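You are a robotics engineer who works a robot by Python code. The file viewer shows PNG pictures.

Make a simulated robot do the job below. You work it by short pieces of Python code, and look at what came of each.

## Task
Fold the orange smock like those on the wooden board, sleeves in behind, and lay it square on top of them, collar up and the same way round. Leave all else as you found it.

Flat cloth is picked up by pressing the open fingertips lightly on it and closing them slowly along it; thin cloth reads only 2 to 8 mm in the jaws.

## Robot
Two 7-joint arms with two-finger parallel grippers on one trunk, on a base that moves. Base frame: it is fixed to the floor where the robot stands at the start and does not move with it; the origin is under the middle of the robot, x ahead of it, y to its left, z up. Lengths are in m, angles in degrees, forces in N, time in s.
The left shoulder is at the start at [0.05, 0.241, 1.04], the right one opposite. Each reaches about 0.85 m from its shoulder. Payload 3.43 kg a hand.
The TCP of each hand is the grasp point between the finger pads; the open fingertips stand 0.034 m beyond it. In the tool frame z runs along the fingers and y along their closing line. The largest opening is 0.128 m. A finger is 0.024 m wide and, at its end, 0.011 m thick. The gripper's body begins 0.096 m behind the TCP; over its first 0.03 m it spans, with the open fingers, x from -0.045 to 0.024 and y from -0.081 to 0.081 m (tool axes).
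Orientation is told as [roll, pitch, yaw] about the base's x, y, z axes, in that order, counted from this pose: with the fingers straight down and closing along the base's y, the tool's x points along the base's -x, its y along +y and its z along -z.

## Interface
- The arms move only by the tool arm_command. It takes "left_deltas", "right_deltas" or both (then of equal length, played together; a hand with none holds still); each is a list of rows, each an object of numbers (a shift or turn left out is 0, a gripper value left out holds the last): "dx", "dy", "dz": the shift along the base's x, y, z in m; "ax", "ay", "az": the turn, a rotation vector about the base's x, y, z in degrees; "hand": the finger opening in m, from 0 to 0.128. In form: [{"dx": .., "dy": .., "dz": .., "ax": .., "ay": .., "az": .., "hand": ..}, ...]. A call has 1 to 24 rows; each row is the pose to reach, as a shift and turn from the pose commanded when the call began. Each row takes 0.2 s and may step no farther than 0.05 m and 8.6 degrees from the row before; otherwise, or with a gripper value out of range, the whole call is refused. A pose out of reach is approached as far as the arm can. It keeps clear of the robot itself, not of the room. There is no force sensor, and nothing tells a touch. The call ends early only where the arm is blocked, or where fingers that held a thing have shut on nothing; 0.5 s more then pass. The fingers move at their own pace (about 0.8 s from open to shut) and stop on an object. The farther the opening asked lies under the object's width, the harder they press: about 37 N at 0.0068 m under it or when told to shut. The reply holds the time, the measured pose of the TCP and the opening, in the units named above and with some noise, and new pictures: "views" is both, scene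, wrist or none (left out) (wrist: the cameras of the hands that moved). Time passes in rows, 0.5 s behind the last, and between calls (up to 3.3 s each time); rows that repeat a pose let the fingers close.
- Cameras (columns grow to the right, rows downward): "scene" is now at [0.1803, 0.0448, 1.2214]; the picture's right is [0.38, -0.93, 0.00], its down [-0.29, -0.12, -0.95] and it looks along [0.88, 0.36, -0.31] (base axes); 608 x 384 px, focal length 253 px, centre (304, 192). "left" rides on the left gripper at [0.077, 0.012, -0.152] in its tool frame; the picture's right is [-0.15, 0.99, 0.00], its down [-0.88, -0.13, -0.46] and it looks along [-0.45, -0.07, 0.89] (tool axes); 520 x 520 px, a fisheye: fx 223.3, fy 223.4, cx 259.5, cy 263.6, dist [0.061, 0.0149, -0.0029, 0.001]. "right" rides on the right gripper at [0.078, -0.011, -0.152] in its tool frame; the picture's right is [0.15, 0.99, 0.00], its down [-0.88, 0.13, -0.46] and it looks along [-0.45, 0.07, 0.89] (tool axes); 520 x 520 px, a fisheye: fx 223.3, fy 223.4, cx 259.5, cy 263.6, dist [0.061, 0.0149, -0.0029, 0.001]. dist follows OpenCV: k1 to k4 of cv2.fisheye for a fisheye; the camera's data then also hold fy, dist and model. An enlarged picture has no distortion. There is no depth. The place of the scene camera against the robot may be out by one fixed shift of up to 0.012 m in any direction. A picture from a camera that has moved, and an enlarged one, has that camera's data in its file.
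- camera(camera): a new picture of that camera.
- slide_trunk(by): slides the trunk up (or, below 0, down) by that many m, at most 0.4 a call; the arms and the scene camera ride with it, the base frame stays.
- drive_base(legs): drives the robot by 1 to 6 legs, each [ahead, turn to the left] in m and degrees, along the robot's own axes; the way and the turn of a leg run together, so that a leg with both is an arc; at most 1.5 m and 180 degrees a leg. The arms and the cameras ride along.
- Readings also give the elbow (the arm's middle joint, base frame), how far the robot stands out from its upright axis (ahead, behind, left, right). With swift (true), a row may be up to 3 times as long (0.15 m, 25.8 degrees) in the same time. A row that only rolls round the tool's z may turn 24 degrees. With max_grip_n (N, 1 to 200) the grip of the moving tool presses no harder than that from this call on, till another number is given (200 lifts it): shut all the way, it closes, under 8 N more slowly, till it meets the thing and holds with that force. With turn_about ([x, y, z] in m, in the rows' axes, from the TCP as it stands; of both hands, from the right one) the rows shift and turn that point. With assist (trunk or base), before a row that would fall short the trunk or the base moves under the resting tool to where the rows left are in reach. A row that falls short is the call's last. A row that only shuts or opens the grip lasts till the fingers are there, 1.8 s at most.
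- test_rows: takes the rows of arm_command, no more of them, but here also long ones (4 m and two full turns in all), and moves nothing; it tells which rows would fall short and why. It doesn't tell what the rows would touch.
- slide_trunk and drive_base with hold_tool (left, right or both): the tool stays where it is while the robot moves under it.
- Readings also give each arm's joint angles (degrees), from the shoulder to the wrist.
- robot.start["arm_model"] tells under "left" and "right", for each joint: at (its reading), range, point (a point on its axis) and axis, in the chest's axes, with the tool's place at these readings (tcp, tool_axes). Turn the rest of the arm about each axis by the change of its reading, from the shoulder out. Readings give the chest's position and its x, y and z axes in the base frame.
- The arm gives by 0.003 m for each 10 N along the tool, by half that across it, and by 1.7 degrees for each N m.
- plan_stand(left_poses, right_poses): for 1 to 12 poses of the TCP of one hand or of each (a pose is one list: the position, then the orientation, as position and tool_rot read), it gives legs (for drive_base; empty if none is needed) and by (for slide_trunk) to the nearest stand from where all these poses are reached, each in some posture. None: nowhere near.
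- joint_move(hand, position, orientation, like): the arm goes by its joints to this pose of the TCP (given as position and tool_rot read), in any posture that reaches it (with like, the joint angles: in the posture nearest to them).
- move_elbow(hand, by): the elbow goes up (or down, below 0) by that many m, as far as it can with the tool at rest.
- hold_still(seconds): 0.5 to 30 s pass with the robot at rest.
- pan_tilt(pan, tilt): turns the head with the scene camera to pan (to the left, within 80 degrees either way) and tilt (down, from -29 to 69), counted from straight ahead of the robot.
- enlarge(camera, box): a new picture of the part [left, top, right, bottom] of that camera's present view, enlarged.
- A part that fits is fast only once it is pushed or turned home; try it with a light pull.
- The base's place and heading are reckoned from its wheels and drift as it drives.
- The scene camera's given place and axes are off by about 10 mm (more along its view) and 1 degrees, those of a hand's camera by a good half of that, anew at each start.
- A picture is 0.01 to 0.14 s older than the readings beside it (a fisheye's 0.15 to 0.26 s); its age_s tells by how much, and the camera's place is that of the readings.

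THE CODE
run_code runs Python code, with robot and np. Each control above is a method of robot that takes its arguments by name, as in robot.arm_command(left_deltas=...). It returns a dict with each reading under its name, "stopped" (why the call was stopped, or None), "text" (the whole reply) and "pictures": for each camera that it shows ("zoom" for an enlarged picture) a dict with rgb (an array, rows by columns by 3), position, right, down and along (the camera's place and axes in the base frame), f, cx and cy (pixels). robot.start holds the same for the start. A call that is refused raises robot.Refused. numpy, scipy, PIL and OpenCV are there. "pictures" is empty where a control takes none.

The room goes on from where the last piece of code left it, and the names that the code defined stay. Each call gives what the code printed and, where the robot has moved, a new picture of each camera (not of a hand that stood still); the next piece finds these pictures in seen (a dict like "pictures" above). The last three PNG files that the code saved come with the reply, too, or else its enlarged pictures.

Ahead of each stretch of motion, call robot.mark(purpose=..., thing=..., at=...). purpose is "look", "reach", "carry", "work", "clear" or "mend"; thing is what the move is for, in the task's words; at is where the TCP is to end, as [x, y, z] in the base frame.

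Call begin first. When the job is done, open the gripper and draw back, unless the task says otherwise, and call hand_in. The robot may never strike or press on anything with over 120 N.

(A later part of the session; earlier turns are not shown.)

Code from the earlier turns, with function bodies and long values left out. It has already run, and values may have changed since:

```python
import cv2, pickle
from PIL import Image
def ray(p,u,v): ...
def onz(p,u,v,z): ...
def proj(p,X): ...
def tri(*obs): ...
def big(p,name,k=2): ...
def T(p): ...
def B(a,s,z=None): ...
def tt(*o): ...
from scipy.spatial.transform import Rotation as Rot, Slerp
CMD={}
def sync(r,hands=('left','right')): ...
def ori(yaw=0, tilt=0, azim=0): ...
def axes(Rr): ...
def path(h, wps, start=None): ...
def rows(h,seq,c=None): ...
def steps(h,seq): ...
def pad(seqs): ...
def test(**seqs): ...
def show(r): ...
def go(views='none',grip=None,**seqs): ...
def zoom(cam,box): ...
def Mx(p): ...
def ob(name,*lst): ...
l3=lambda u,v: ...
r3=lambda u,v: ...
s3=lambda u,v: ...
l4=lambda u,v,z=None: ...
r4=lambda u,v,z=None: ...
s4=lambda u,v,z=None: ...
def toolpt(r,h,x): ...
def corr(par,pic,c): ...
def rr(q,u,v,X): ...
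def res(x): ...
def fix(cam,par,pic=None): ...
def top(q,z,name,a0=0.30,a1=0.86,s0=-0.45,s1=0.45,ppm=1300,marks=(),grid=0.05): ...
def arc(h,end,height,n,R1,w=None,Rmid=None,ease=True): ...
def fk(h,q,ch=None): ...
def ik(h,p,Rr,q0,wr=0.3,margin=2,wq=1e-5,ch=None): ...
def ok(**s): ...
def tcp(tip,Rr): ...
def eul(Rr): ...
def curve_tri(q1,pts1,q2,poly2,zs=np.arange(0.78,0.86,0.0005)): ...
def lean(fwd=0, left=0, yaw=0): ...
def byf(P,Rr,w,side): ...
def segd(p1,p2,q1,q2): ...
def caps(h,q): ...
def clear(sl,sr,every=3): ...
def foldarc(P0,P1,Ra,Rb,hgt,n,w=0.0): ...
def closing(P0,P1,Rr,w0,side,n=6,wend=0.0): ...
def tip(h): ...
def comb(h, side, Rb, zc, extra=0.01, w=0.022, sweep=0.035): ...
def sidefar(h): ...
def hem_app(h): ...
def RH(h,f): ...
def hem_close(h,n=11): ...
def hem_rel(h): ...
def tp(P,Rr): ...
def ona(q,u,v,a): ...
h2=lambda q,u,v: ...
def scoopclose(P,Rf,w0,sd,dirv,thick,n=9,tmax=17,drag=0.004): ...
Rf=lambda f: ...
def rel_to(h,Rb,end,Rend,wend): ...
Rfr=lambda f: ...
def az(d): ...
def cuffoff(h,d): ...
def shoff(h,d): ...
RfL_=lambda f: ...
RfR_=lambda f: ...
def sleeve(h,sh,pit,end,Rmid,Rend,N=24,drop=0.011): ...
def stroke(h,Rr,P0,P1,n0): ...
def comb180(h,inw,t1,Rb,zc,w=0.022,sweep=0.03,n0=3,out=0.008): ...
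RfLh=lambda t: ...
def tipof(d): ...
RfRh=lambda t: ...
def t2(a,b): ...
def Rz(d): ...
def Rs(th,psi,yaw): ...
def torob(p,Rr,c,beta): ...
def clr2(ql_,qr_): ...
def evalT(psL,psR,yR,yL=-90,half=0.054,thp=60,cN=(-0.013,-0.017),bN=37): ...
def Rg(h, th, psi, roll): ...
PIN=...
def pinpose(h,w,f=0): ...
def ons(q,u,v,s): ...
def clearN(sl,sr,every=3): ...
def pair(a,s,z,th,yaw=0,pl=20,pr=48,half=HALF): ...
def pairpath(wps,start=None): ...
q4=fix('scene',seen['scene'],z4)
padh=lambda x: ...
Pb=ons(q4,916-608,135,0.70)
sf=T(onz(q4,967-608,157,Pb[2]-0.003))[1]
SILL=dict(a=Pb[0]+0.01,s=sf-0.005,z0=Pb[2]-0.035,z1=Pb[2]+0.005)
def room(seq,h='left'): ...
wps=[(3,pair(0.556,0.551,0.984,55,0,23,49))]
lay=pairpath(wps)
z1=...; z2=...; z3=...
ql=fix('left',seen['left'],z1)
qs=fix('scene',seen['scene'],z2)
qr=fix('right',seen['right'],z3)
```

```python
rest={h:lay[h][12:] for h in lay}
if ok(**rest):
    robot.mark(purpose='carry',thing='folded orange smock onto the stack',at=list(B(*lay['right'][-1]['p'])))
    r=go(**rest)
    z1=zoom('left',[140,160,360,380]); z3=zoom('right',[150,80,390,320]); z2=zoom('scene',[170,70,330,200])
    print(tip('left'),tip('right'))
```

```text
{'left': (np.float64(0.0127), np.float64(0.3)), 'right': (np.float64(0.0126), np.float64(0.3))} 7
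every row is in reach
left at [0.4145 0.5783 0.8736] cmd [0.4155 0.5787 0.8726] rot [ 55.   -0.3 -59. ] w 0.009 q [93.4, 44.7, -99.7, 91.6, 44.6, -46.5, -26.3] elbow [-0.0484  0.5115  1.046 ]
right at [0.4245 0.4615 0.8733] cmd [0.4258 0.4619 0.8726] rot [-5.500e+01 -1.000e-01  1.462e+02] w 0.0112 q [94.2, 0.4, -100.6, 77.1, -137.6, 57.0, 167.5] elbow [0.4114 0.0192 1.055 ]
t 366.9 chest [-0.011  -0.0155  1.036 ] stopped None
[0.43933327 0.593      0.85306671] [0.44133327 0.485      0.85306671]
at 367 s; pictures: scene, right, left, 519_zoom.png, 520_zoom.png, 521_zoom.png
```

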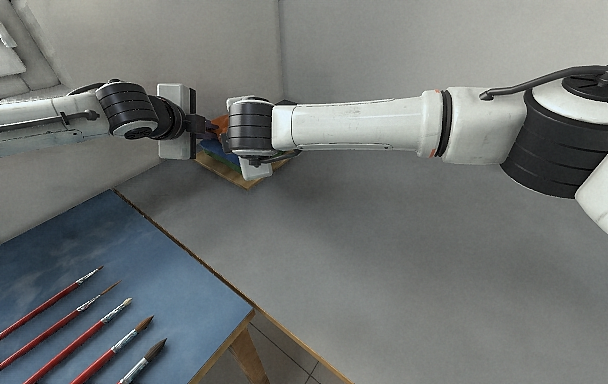

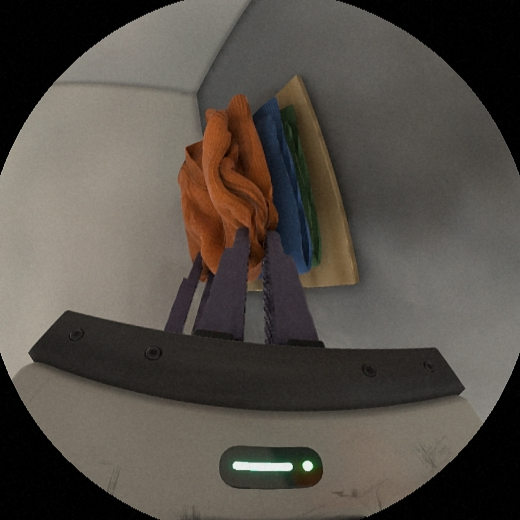

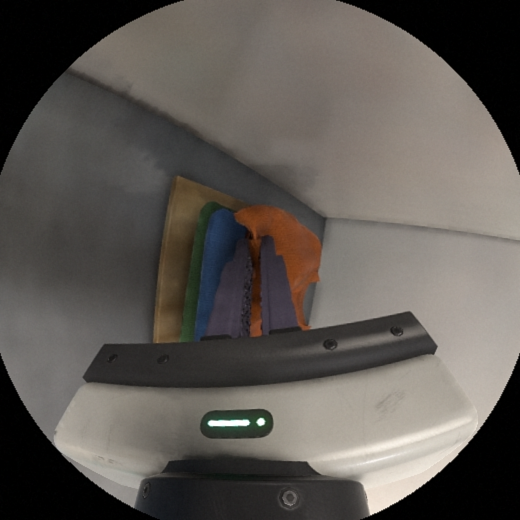

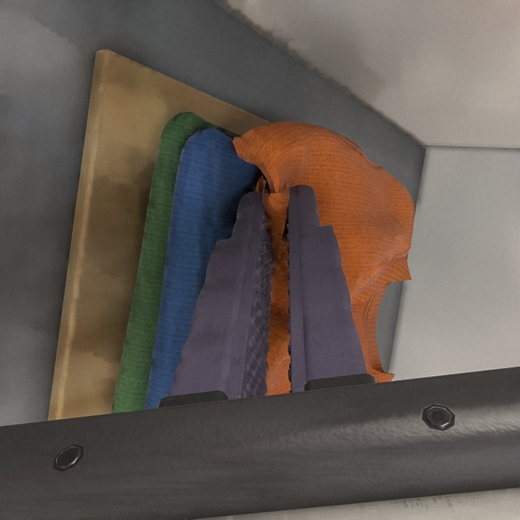

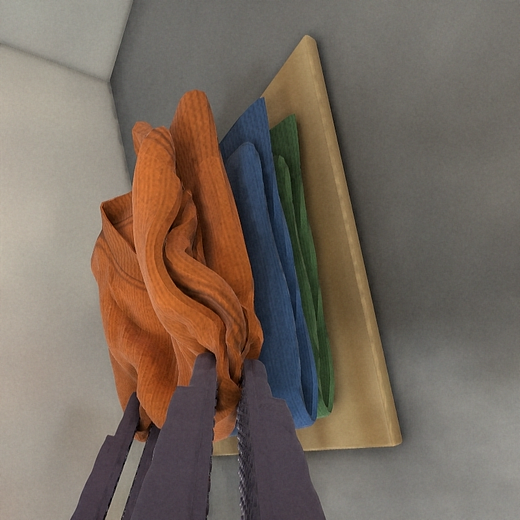

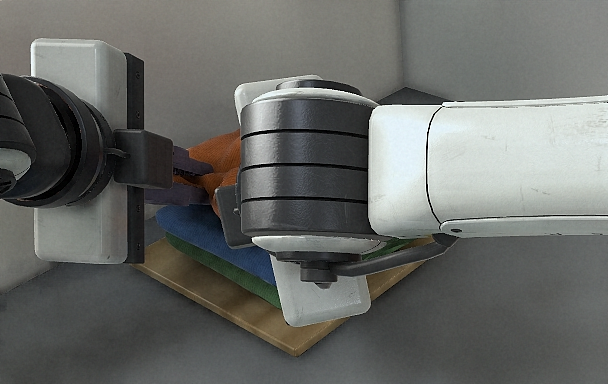

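```python
ql=fix('left',seen['left'],z1); qs=fix('scene',seen['scene'],z2); qr=fix('right',seen['right'],z3)
print('collar L',tt((ql,410,279),(qr,101,203)))
print('collar R',tt((ql,393,377),(qr,135,124)))
print('shoulder L',tt((ql,414,205),(qr,91,262)))
for z in (0.84,0.85): print('hem R',T(onz(qr,203,92,z)),'bulge',T(onz(ql,234,139,z)))
b=top(ql,0.86,'b.png',0.35,0.68,0.40,0.70,1600); c=top(qr,0.86,'c.png',0.35,0.68,0.40,0.70,1600)
Image.fromarray(np.hstack([b,c])).save('a.png')
```

```text
collar L (array([0.579 , 0.5627, 0.8724]), array([0.0001, 0.0001]))
collar R (array([0.5793, 0.4934, 0.8725]), array([0.0004, 0.0004]))
shoulder L (array([0.5611, 0.6119, 0.8719]), array([0.0006, 0.0006]))
hem R [0.5896 0.4725 0.84  ] bulge [0.4188 0.6184 0.84  ]
hem R [0.5757 0.4606 0.85  ] bulge [0.4082 0.616  0.85  ]
at 367 s; pictures: b.png, c.png, a.png
```

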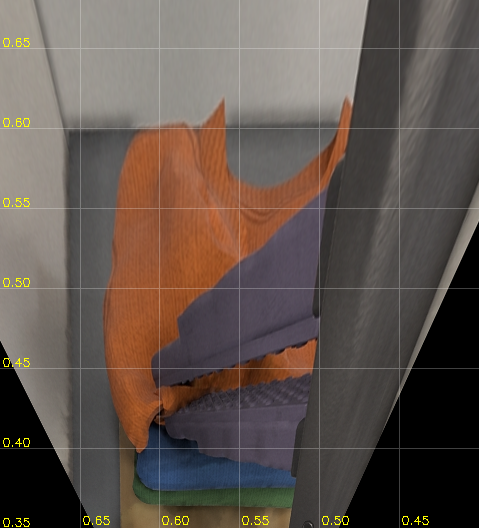

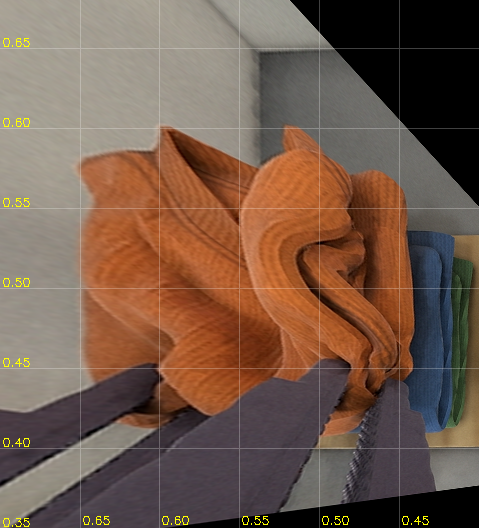

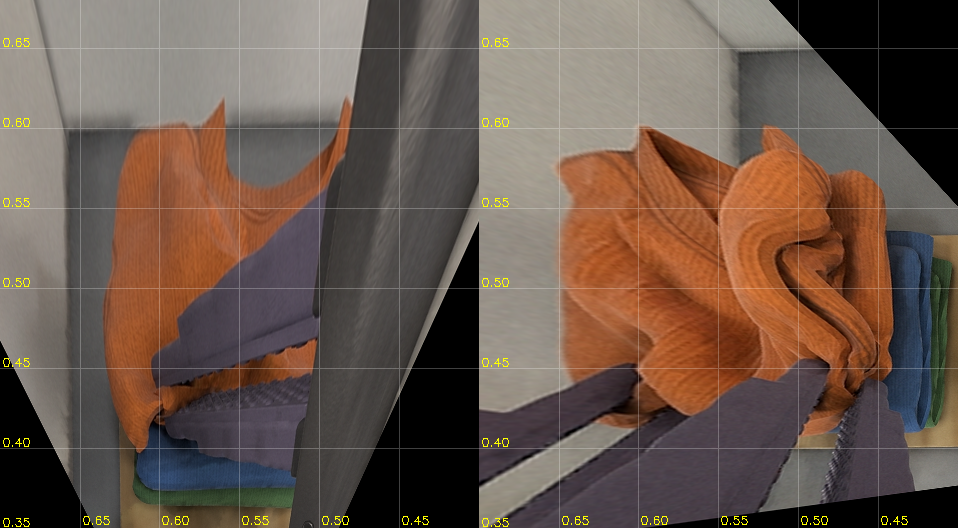

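```python
rel={}
for h,ps,w_now in (('left',31,0.009),('right',56,0.0112)):
    lo=-PIN[h]['sd']; Rr=CMD[h]['R']; M=axes(Rr); dh=Rz(ps).apply([1,0,0])
    P=tip(h)+lo*M[:,1]*w_now/2     # lower finger's face stays
    R2=Rg(h,52,ps+(1 if h=='left' else 3),0)
    wp=[(1,byf(P,Rr,0.016,lo),None,0.016),(4,byf(P-0.003*dh,Rr,0.052,lo),None,0.052),(8,byf(P-0.062*dh,R2,0.056,lo),R2,0.056)]
    if h=='left':
        R3=Rg(h,42,28,0); wp+=[(7,tcp([0.385,0.535,0.955],R3),R3,0.056)]
    else:
        R3=Rg(h,42,58,0); wp+=[(7,tcp([0.42,0.31,0.92],R3),R3,0.056)]
    rel[h]=path(h,wp)
room(rel['left']); clearN(rel['left'],rel['right'],3); ok(**rel)
```

```text
sill, wall, lowest [0.02  0.074 0.85 ] [4 4 0]
2 (np.float64(0.036), 'wrist', 'body') {'left': 0.0, 'right': 0.0} [ 94.1  43.6 -99.6  89.7  46.3 -46.4 -28. ] [  94.6   -0.4 -100.2   75.  -136.4   56.5  166. ]
5 (np.float64(0.035), 'wrist', 'body') {'left': 0.0, 'right': 0.0} [ 95.   43.4 -99.5  89.3  47.9 -47.  -29.1] [  95.2   -0.5  -99.7   74.4 -134.7   56.4  164.4]
8 (np.float64(0.041), 'wrist', 'body') {'left': 0.0, 'right': 0.0} [ 95.8  46.3 -99.6  94.6  48.  -49.8 -27.8] [  96.1    1.4  -99.4   79.4 -134.    58.2  165.1]
11 (np.float64(0.052), 'wrist', 'body') {'left': 0.0, 'right': 0.0} [ 96.7  49.4 -99.6 100.9  47.8 -53.1 -25.8] [  97.1    4.7  -99.2   87.  -133.6   60.7  166.8]
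14 (np.float64(0.07), 'wrist', 'body') {'left': 0.0, 'right': 0.0} [ 99.3  49.7 -99.  102.2  54.3 -56.1 -29.8] [  99.2    9.6  -98.1   94.  -128.9   63.5  165.7]
17 (np.float64(0.111), 'wrist', 'body') {'left': 0.0, 'right': 0.0} [104.5  48.6 -96.1 100.6  66.3 -62.1 -37.9] [ 103.6   18.3  -95.5  104.3 -120.4   68.3  163.3]
19 (np.float64(0.148), 'body', 'body') {'left': 0.0, 'right': 0.0} [108.2  46.6 -93.7  97.4  74.2 -67.4 -43.2] [ 106.9   25.8  -93.1  111.3 -113.4   71.4  160.6]
{'left': (np.float64(0.0188), np.float64(1.5)), 'right': (np.float64(0.0271), np.float64(1.4))} 20
every row is in reach
at 367 s; pictures: scene
```

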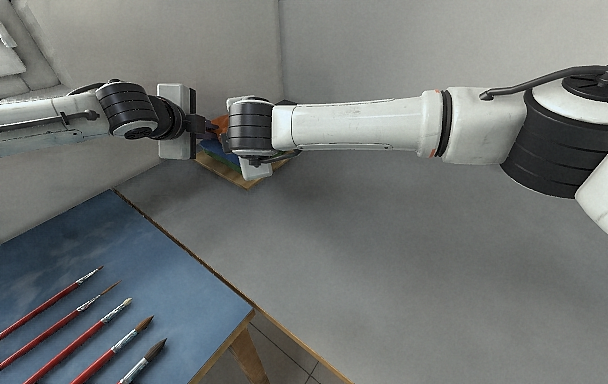

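```python
robot.mark(purpose='clear',thing='folded orange smock on the stack',at=list(B(*rel['right'][-1]['p'])))
r=go(**rel)
```

```text
left at [0.3643 0.524  0.9801] cmd [0.3649 0.5243 0.9803] rot [ 41.8  -0.2 -62. ] w 0.0552 q [109.1, 46.6, -94.8, 97.4, 74.9, -66.8, -43.1] elbow [-0.0679  0.5067  1.113 ]
right at [0.4075 0.291  0.945 ] cmd [0.4079 0.2907 0.9453] rot [-4.22e+01 -1.00e-01  1.48e+02] w 0.0549 q [102.3, 26.0, -88.3, 111.6, -116.0, 75.1, 159.1] elbow [ 0.469  -0.1068  1.102 ]
t 371.4 chest [-0.0108 -0.0152  1.0404] stopped None
at 371 s; pictures: scene, right, left
```

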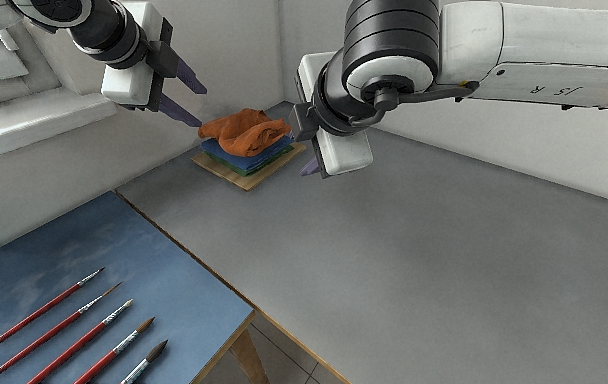

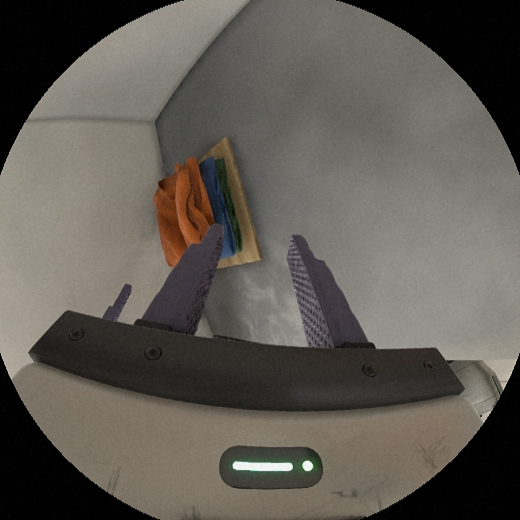

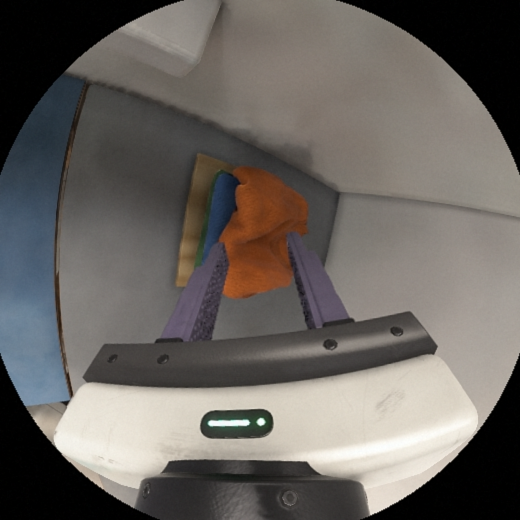

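```python
z1=zoom('left',[165,145,335,315]); z3=zoom('right',[135,130,280,275]); z2=zoom('scene',[180,98,320,198])
ql=fix('left',seen['left'],z1); qs=fix('scene',seen['scene'],z2); qr=fix('right',seen['right'],z3)
b=top(ql,0.865,'b.png',0.35,0.66,0.40,0.70,1600); a=top(qs,0.865,'c.png',0.35,0.66,0.40,0.70,1600); c=top(qr,0.865,'c.png',0.35,0.66,0.40,0.70,1600)
Image.fromarray(np.hstack([b,a,c])).save('a.png')
A_=np.rot90(np.array(Image.fromarray(z1['rgb']).resize((780,780),Image.BICUBIC)),1); B_=np.rot90(np.array(Image.fromarray(z3['rgb']).resize((780,780),Image.BICUBIC)),-1)
Image.fromarray(np.hstack([A_,B_])).save('b.png'); Image.fromarray(z2['rgb']).resize((1216,768),Image.BICUBIC).save('c.png')
```

```text
at 371 s; pictures: a.png, b.png, c.png
```

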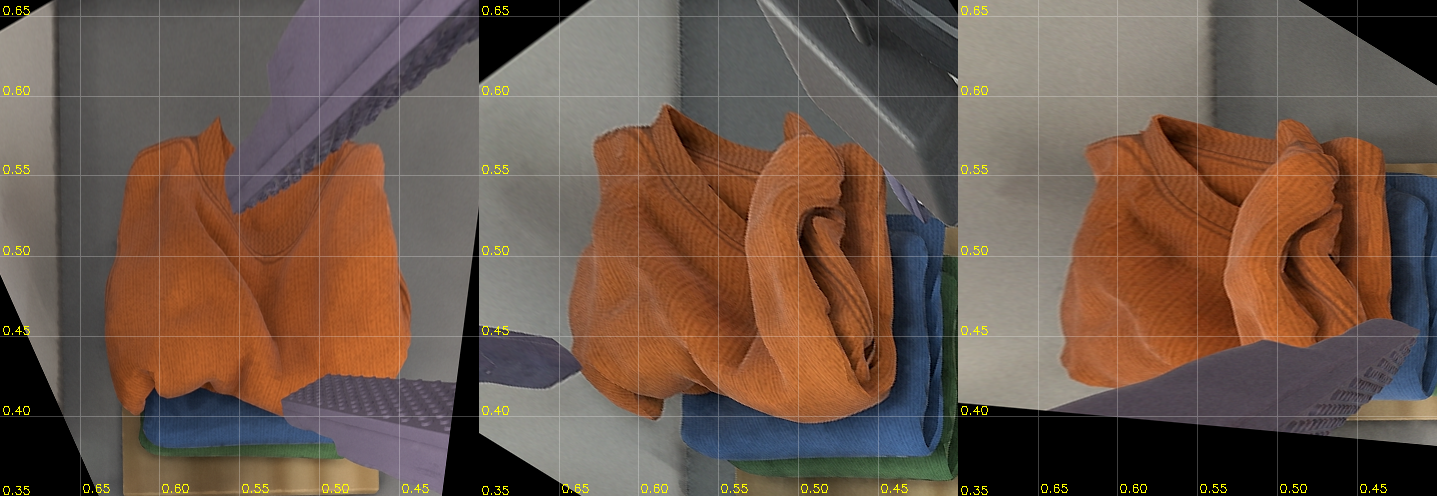

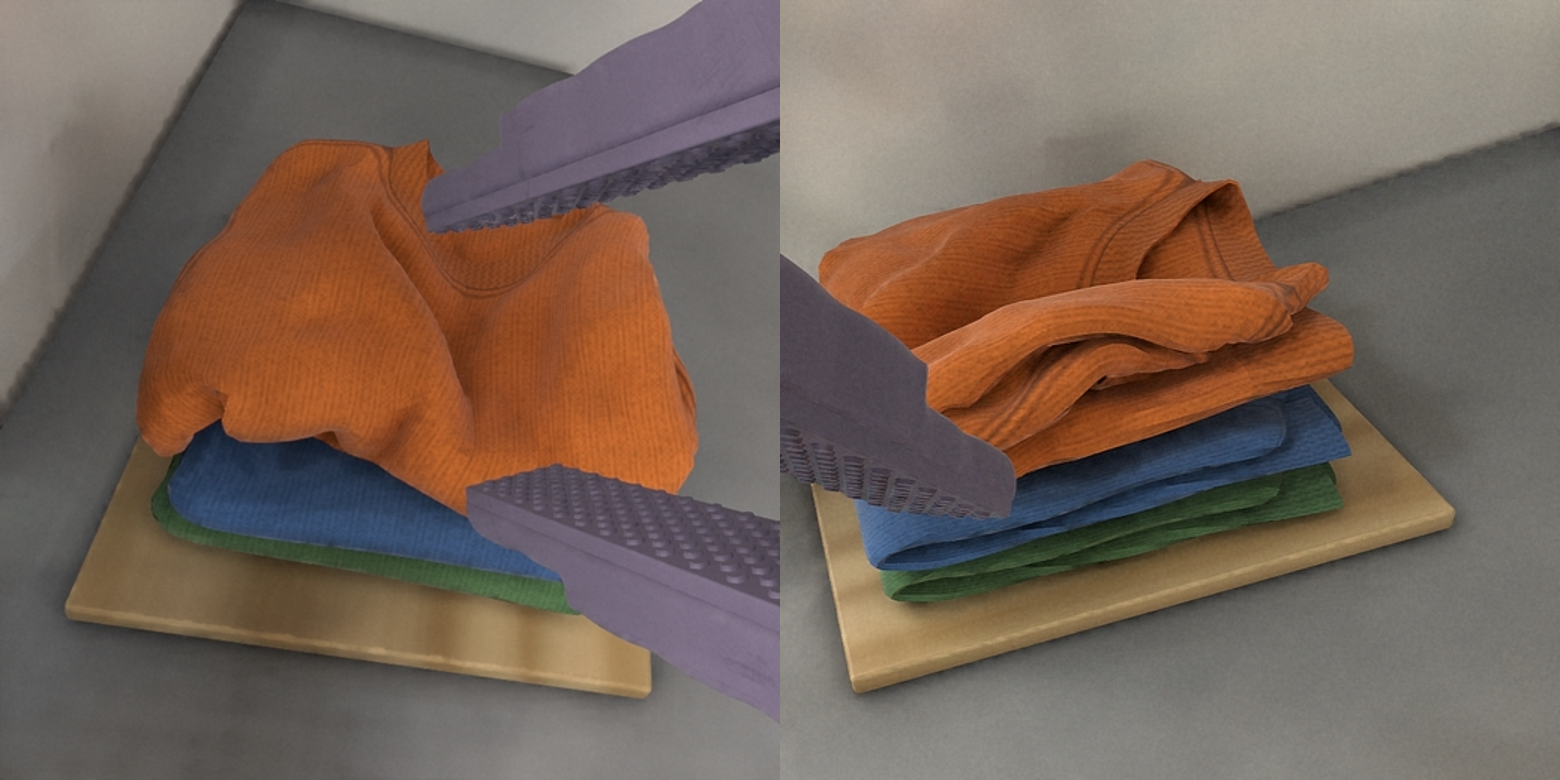

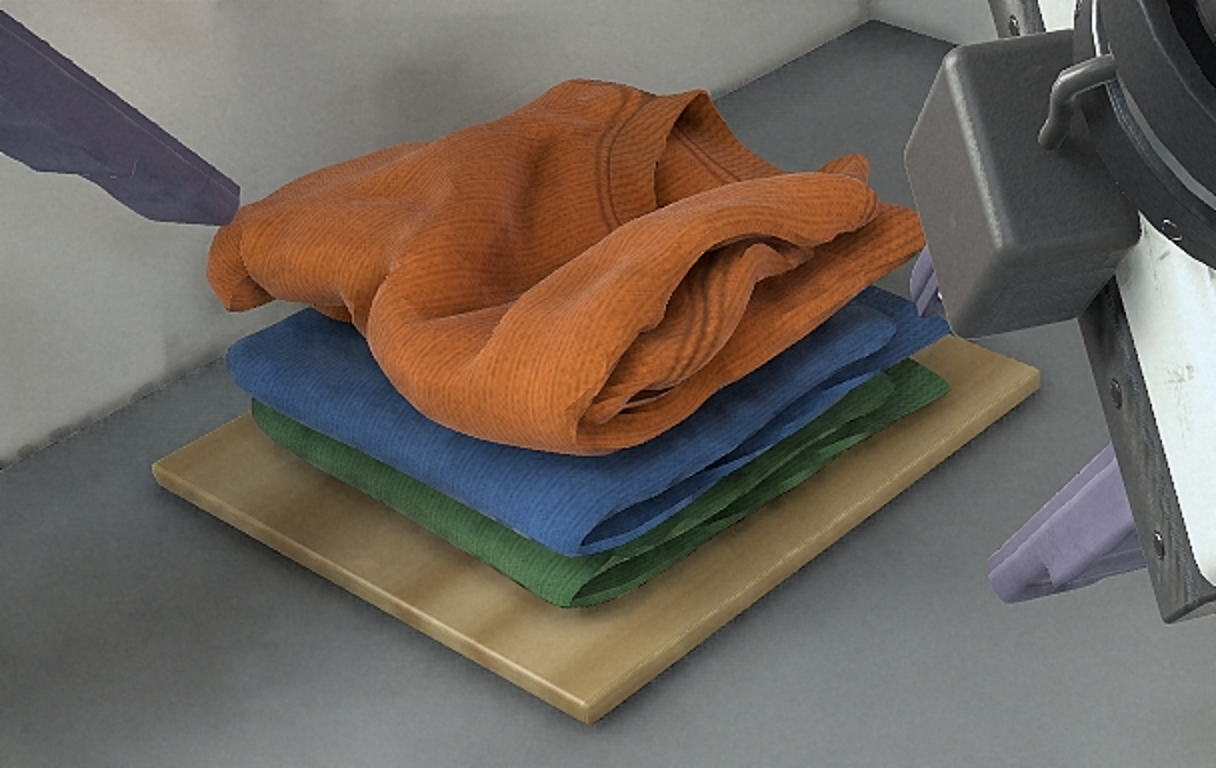

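```python
def Lp_(x,y): # from the rotated, enlarged left view to zoom pixels
    return ((779-y)/1.5,x/1.5)
def Rp_(x,y):
    x-=780; return (y/1.5,(779-x)/1.5)
def Sp_(x,y): return (x/2,y/2)
pts={'collar tip L':[(ql,)+Lp_(429,141),(qr,)+Rp_(1235,181),(qs,)+Sp_(705,91)],
'shoulder L':[(ql,)+Lp_(303,141),(qr,)+Rp_(1148,160),(qs,)+Sp_(572,80)],
'collar tip R':[(qr,)+Rp_(1322,265),(qs,)+Sp_(862,155)],
'shoulder R':[(qr,)+Rp_(1290,322),(qs,)+Sp_(872,210)],
'bulge tip':[(ql,)+Lp_(160,457),(qs,)+Sp_(232,311)],
'notch':[(ql,)+Lp_(224,392),(qs,)+Sp_(243,222)],
'R arch underside':[(qr,)+Rp_(1110,335),(qs,)+Sp_(735,240)],
'R inner':[(qr,)+Rp_(1100,385),(qs,)+Sp_(745,300)],
'dent':[(ql,)+Lp_(335,440),(qs,)+Sp_(345,300)],
}
for k,v in pts.items(): print(k,tt(*v))
for s in (0.47,0.48,0.49): print('R ridge',ons(qr,*Rp_(1130,281),s),ons(qr,*Rp_(1020,308),s),ons(qs,*Sp_(720,190),s),ons(qs,*Sp_(610,238),s))
for s in (0.59,0.60,0.61): print('L ridge',ons(qr,*Rp_(1030,193),s),ons(qr,*Rp_(930,213),s),ons(qr,*Rp_(850,240),s),ons(qs,*Sp_(410,145),s))
print(T(ql['position']),T(qr['position']),T(qs['position']))
```

```text
collar tip L (array([0.5802, 0.5632, 0.8719]), array([0.0024, 0.0026, 0.0036]))
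shoulder L (array([0.5639, 0.6136, 0.8681]), array([0.0025, 0.0024, 0.0034]))
collar tip R (array([0.5892, 0.5025, 0.863 ]), array([0.0021, 0.0021]))
shoulder R (array([0.5685, 0.4807, 0.8585]), array([0.0019, 0.0019]))
bulge tip (array([0.4139, 0.6208, 0.845 ]), array([0.001, 0.001]))
notch (array([0.4163, 0.6015, 0.8818]), array([0.0005, 0.0005]))
R arch underside (array([0.5079, 0.4832, 0.8727]), array([0.0022, 0.0022]))
R inner (array([0.5008, 0.4745, 0.8593]), array([0.0012, 0.0012]))
dent (array([0.4215, 0.5676, 0.8634]), array([0.0018, 0.0018]))
R ridge [0.5114 0.47   0.8944] [0.4764 0.47   0.8967] [0.4911 0.47   0.9028] [0.4481 0.47   0.9061]
R ridge [0.5145 0.48   0.8889] [0.4784 0.48   0.8912] [0.5005 0.48   0.8958] [0.4564 0.48   0.8992]
R ridge [0.5176 0.49   0.8834] [0.4803 0.49   0.8858] [0.5099 0.49   0.8889] [0.4647 0.49   0.8924]
L ridge [0.5098 0.59   0.8791] [0.4685 0.59   0.8839] [0.4343 0.59   0.8834] [0.4734 0.59   0.8884]
L ridge [0.512  0.6    0.8749] [0.4697 0.6    0.8797] [0.4347 0.6    0.8792] [0.4802 0.6    0.8829]
L ridge [0.5142 0.61   0.8706] [0.4709 0.61   0.8755] [0.4351 0.61   0.875 ] [0.487  0.61   0.8773]
[0.2474 0.5515 1.1085] [0.4197 0.177  1.0556] [0.1313 0.087  1.1688]
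at 371 s; pictures: none, as the robot has not moved
```

```python
def flat(th,psi): return Rz(psi)*lean(th,0,-180)
Rp=flat(82,0); print(axes(Rp).round(2))
Rm=Slerp([0,1],Rot.concatenate([CMD['left']['R'],Rp]))(0.5)
print('turn',np.degrees((Rp*CMD['left']['R'].inv()).magnitude()))
hov=path('left',[(8,tcp([0.46,0.535,0.955],Rm),Rm,0.08),(8,tcp([0.524,0.537,0.925],Rp),Rp,0.098)])
prs=path('left',[(7,tcp([0.524,0.537,0.866],Rp),None,None)],start=hov[-1])
S_=hov+prs
room(S_); clearN(S_,[CMD['right']]*len(S_),2); ok(left=S_)
```

```text
[[ 0.14  0.    0.99]
 [ 0.   -1.    0.  ]
 [ 0.99  0.   -0.14]]
turn 111.27655270284717
sill, wall, lowest [0.04  0.053 0.848] [13 19 22]
1 (np.float64(0.137), 'body', 'body') {'left': 0.0, 'right': 0.0} [108.4  46.3 -97.  100.1  65.8 -61.7 -48.4] [ 102.5   25.8  -88.3  111.3 -115.6   75.2  158.8]
3 (np.float64(0.118), 'body', 'body') {'left': 0.0, 'right': 0.0} [107.1  46.3 -99.4 102.   56.3 -55.8 -53.7] [ 102.5   25.8  -88.3  111.3 -115.6   75.2  158.8]
5 (np.float64(0.105), 'body', 'body') {'left': 0.0, 'right': 0.0} [ 105.3   46.5 -101.7  102.7   46.3  -49.1  -58.9] [ 102.5   25.8  -88.3  111.3 -115.6   75.2  158.8]
7 (np.float64(0.099), 'body', 'body') {'left': 0.0, 'right': 0.0} [ 103.1   46.7 -103.7  101.9   35.9  -41.4  -64.1] [ 102.5   25.8  -88.3  111.3 -115.6   75.2  158.8]
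9 (np.float64(0.104), 'body', 'body') {'left': 0.0, 'right': 0.0} [ 100.1   46.7 -104.8   99.2   25.2  -32.6  -68.9] [ 102.5   25.8  -88.3  111.3 -115.6   75.2  158.8]
11 (np.float64(0.104), 'body', 'fing') {'left': 0.0, 'right': 0.0} [  95.8   46.4 -104.    94.3   13.7  -22.6  -73.5] [ 102.5   25.8  -88.3  111.3 -115.6   75.2  158.8]
13 (np.float64(0.106), 'body', 'fing') {'left': 0.0, 'right': 0.0} [ 89.4  45.4 -99.3  87.    2.3 -11.3 -79. ] [ 102.5   25.8  -88.3  111.3 -115.6   75.2  158.8]
15 (np.float64(0.12), 'body', 'fing') {'left': 0.0, 'right': 0.0} [ 81.9  42.9 -91.3  77.2  -6.    1.8 -88.6] [ 102.5   25.8  -88.3  111.3 -115.6   75.2  158.8]
17 (np.float64(0.12), 'body', 'fing') {'left': 0.0, 'right': 0.0} [ 77.9  42.4 -87.9  76.3  -7.2   2.3 -90.4] [ 102.5   25.8  -88.3  111.3 -115.6   75.2  158.8]
19 (np.float64(0.122), 'body', 'fing') {'left': 0.0, 'right': 0.0} [ 74.1  41.7 -84.6  75.1  -8.3   2.9 -92.2] [ 102.5   25.8  -88.3  111.3 -115.6   75.2  158.8]
21 (np.float64(0.125), 'body', 'fing') {'left': 0.0, 'right': 0.0} [ 70.3  40.8 -81.3  73.8  -9.4   3.7 -94.2] [ 102.5   25.8  -88.3  111.3 -115.6   75.2  158.8]
22 (np.float64(0.127), 'body', 'fing') {'left': 0.0, 'right': 0.0} [ 68.5  40.3 -79.7  73.   -9.9   4.2 -95.2] [ 102.5   25.8  -88.3  111.3 -115.6   75.2  158.8]
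{'left': (np.float64(0.0098), np.float64(7.0))} 23
every row is in reach
at 371 s; pictures: scene
```

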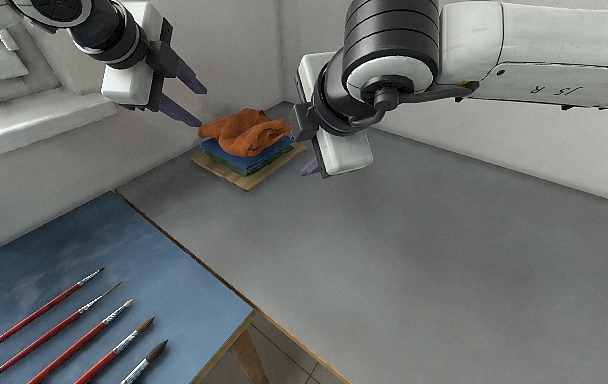

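```python
robot.mark(purpose='reach',thing='folded orange smock, to pat it flat',at=list(B(*hov[-1]['p'])))
r=go(left=hov)
z1=zoom('left',[120,110,400,390]); z3=zoom('right',[100,130,280,310]); z2=zoom('scene',[150,80,330,210])
```

```text
left at [0.4904 0.5367 0.9302] cmd [0.4903 0.537  0.9297] rot [ -1.7  82.2 178. ] w 0.0983 q [81.4, 42.8, -90.5, 77.0, -12.3, 2.3, -83.0] elbow [-0.0394  0.5073  1.003 ]
right at [0.4077 0.2903 0.9454] cmd [0.4079 0.2907 0.9453] rot [-4.220e+01 -1.000e-01  1.479e+02] w 0.0549 q [102.4, 26.0, -88.2, 111.5, -115.8, 75.3, 159.0] elbow [ 0.469  -0.1068  1.102 ]
t 375.1 chest [-0.0109 -0.0153  1.0396] stopped None
at 375 s; pictures: scene, left, 533_zoom.png, 534_zoom.png, 535_zoom.png
```

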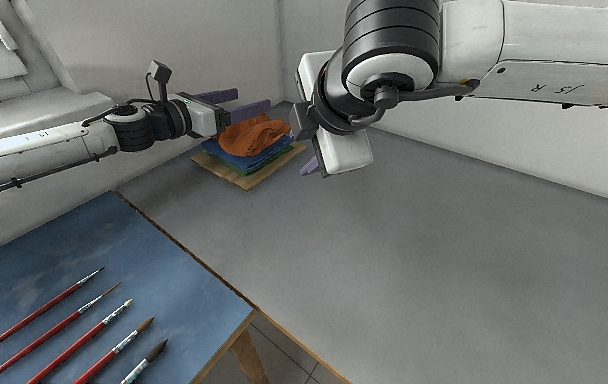

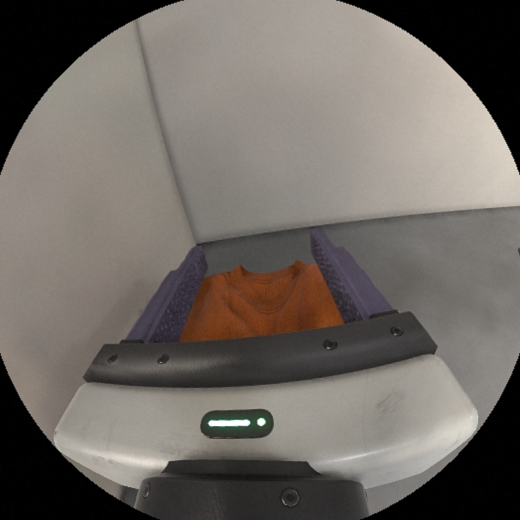

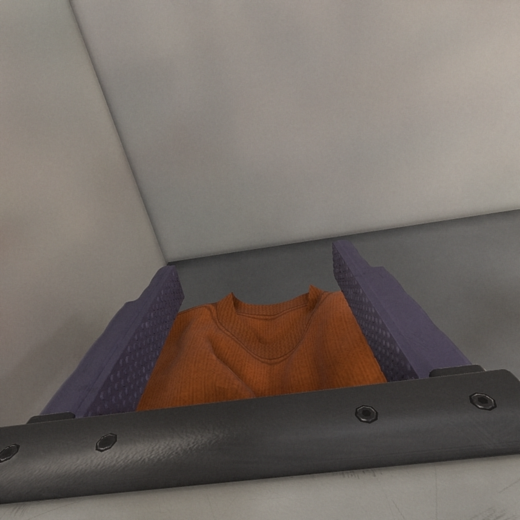

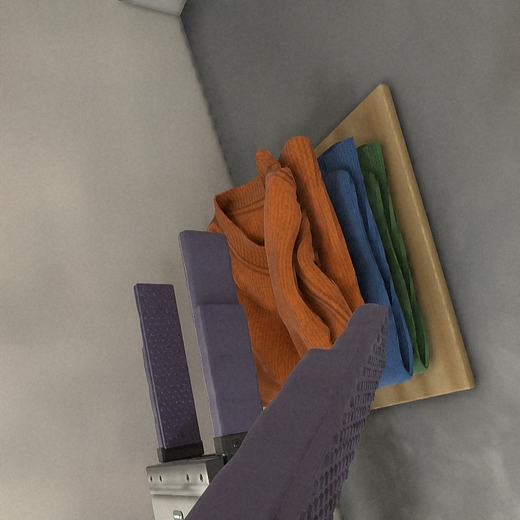

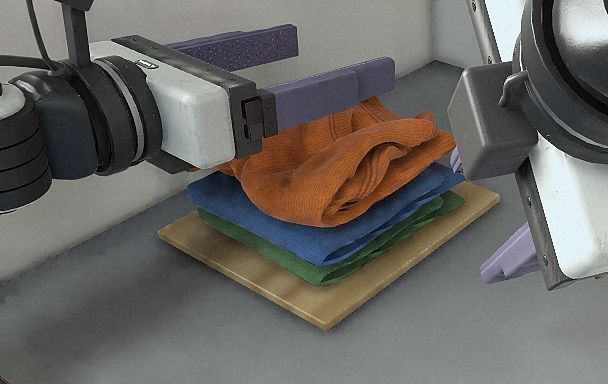

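```python
prs=path('left',[(3,tcp([0.526,0.541,0.903],Rp),None,0.088),(3,tcp([0.526,0.541,0.884],Rp),None,0.088),(6,tcp([0.528,0.533,0.862],Rp),None,0.106),(2,None,None,None)])
room(prs)
if ok(left=prs):
    robot.mark(purpose='work',thing='pat the folded orange smock flat',at=list(B(*prs[-1]['p'])))
    r=go(left=prs)
    z1=zoom('left',[120,110,400,390]); z3=zoom('right',[120,130,280,290]); z2=zoom('scene',[150,80,330,210])
```

```text
sill, wall, lowest [0.047 0.049 0.844] [ 0  2 11]
{'left': (np.float64(0.008), np.float64(0.0))} 14
every row is in reach
left at [0.4936 0.5339 0.8699] cmd [0.4943 0.533  0.8667] rot [   1.    82.4 -178.7] w 0.106 q [67.1, 39.4, -77.6, 72.8, -17.1, 3.7, -89.3] elbow [-0.0344  0.4931  0.945 ]
right at [0.4074 0.2901 0.9455] cmd [0.4079 0.2907 0.9453] rot [-4.220e+01 -1.000e-01  1.479e+02] w 0.0549 q [102.4, 26.0, -88.2, 111.5, -115.8, 75.3, 159.1] elbow [ 0.469  -0.1068  1.102 ]
t 377.9 chest [-0.0111 -0.0155  1.0396] stopped None
at 378 s; pictures: scene, left, 539_zoom.png, 540_zoom.png, 541_zoom.png
```

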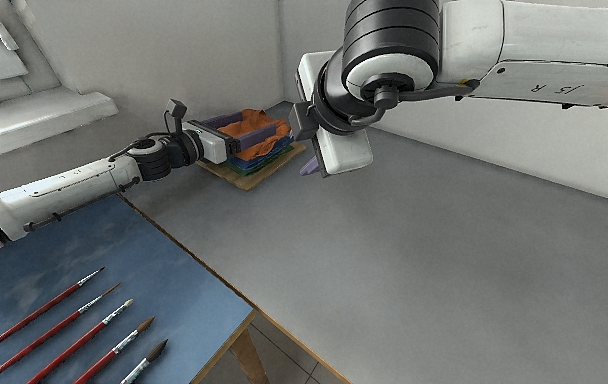

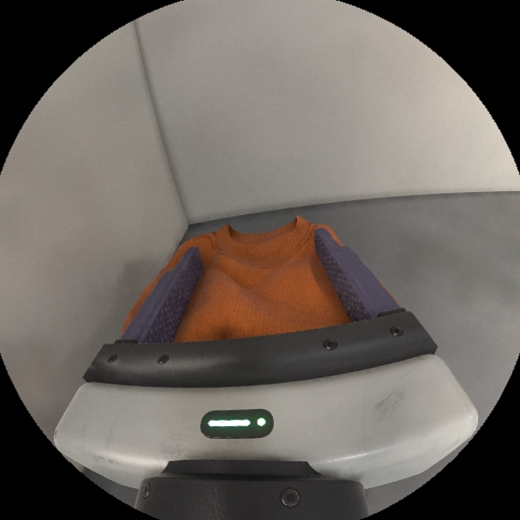

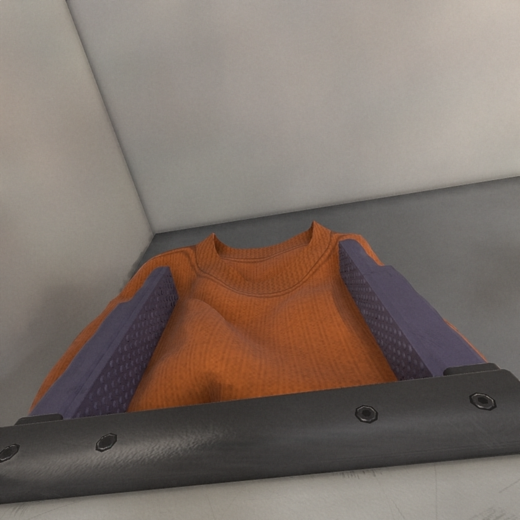

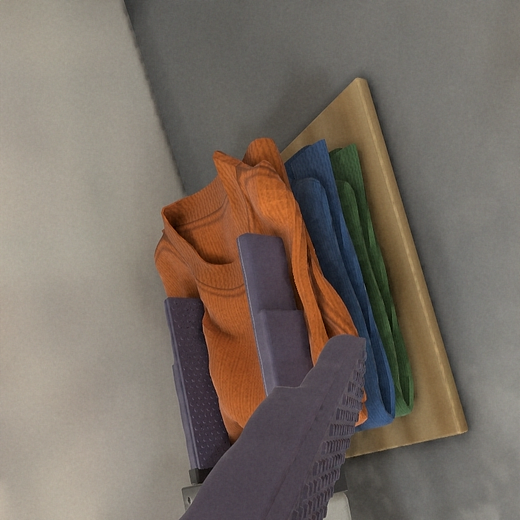

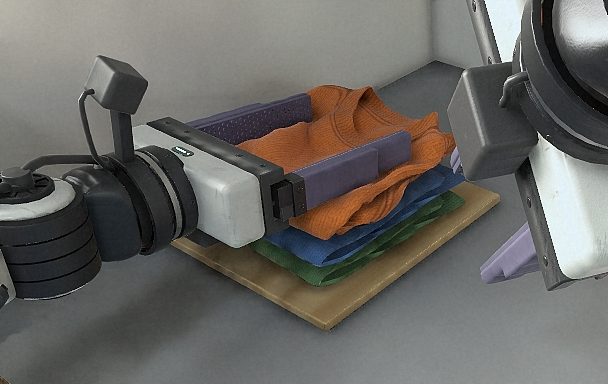

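```python
R4=flat(35,0); Rm=flat(68,0)
off=path('left',[(5,tcp([0.526,0.533,0.915],Rp),None,0.106),(5,tcp([0.47,0.522,0.955],Rm),Rm,None),(6,tcp([0.375,0.505,0.96],R4),R4,None)])
room(off); clearN(off,[CMD['right']]*len(off),4)
if ok(left=off):
    robot.mark(purpose='clear',thing='folded orange smock on the stack',at=list(B(*off[-1]['p'])))
    r=go(left=off)
```

```text
sill, wall, lowest [0.028 0.057 0.855] [9 0 0]
3 (np.float64(0.116), 'body', 'fing') {'left': 0.0, 'right': 0.0} [ 77.   41.8 -87.   76.2 -13.7   1.8 -84.7] [ 102.4   25.8  -88.2  111.3 -115.6   75.3  158.7]
7 (np.float64(0.125), 'body', 'fing') {'left': 0.0, 'right': 0.0} [ 106.6   43.7 -119.5   84.9   -2.9    0.4  -73.2] [ 102.4   25.8  -88.2  111.3 -115.6   75.3  158.7]
11 (np.float64(0.132), 'body', 'body') {'left': 0.0, 'right': 0.0} [ 133.7   37.5 -145.    91.   -29.6   13.3  -27.9] [ 102.4   25.8  -88.2  111.3 -115.6   75.3  158.7]
15 (np.float64(0.129), 'body', 'body') {'left': 0.0, 'right': 0.0} [ 141.6   33.8 -145.    87.3  -39.5   42.4  -13.1] [ 102.4   25.8  -88.2  111.3 -115.6   75.3  158.7]
{'left': (np.float64(0.017), np.float64(5.5))} 16
every row is in reach
left at [0.356  0.5049 0.9871] cmd [0.3555 0.505  0.9879] rot [ -0.2  35.2 179.8] w 0.106 q [140.3, 35.2, -142.4, 87.5, -42.9, 43.2, -11.1] elbow [-0.0712  0.4503  1.23  ]
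right at [0.4076 0.2906 0.9452] cmd [0.4079 0.2907 0.9453] rot [-4.220e+01 -1.000e-01  1.479e+02] w 0.0549 q [102.4, 25.9, -88.2, 111.5, -115.7, 75.3, 159.0] elbow [ 0.469  -0.1068  1.102 ]
t 382.4 chest [-0.0109 -0.0153  1.0394] stopped None
at 382 s; pictures: scene, left
```

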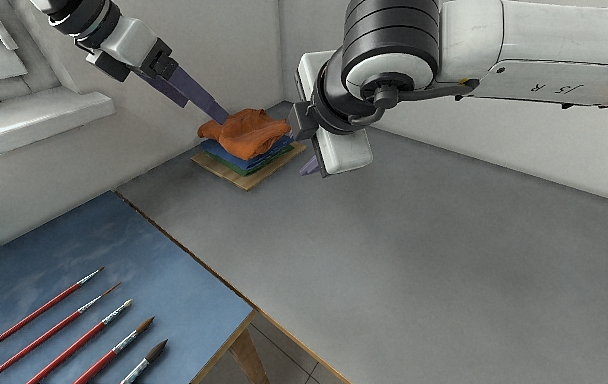

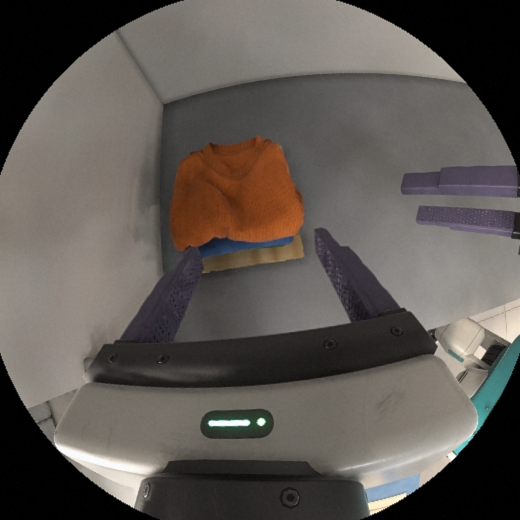

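```python
pr_=robot.camera(camera='right')['pictures']['right']
z1=zoom('left',[155,120,325,290]); z3=zoom('right',[135,130,280,275]); z2=zoom('scene',[180,98,320,198])
ql=fix('left',seen['left'],z1); qs=fix('scene',seen['scene'],z2); qr=fix('right',pr_,z3)
b=top(ql,0.865,'b.png',0.35,0.66,0.40,0.70,2400)
cv2.rectangle(b,(int((0.70-0.618)*2400),int((0.66-0.574)*2400)),(int((0.70-0.455)*2400),int((0.66-0.406)*2400)),(0,255,255),1)
Image.fromarray(b).save('a.png')
A_=np.array(Image.fromarray(z1['rgb']).resize((780,780),Image.BICUBIC)); B_=np.rot90(np.array(Image.fromarray(z3['rgb']).resize((780,780),Image.BICUBIC)),-1)
Image.fromarray(np.hstack([A_,B_])).save('b.png'); Image.fromarray(z2['rgb']).resize((1216,768),Image.BICUBIC).save('c.png'); print(T(ql['position']))
```

```text
[0.3318 0.4854 1.1608]
at 382 s; pictures: a.png, b.png, c.png
```

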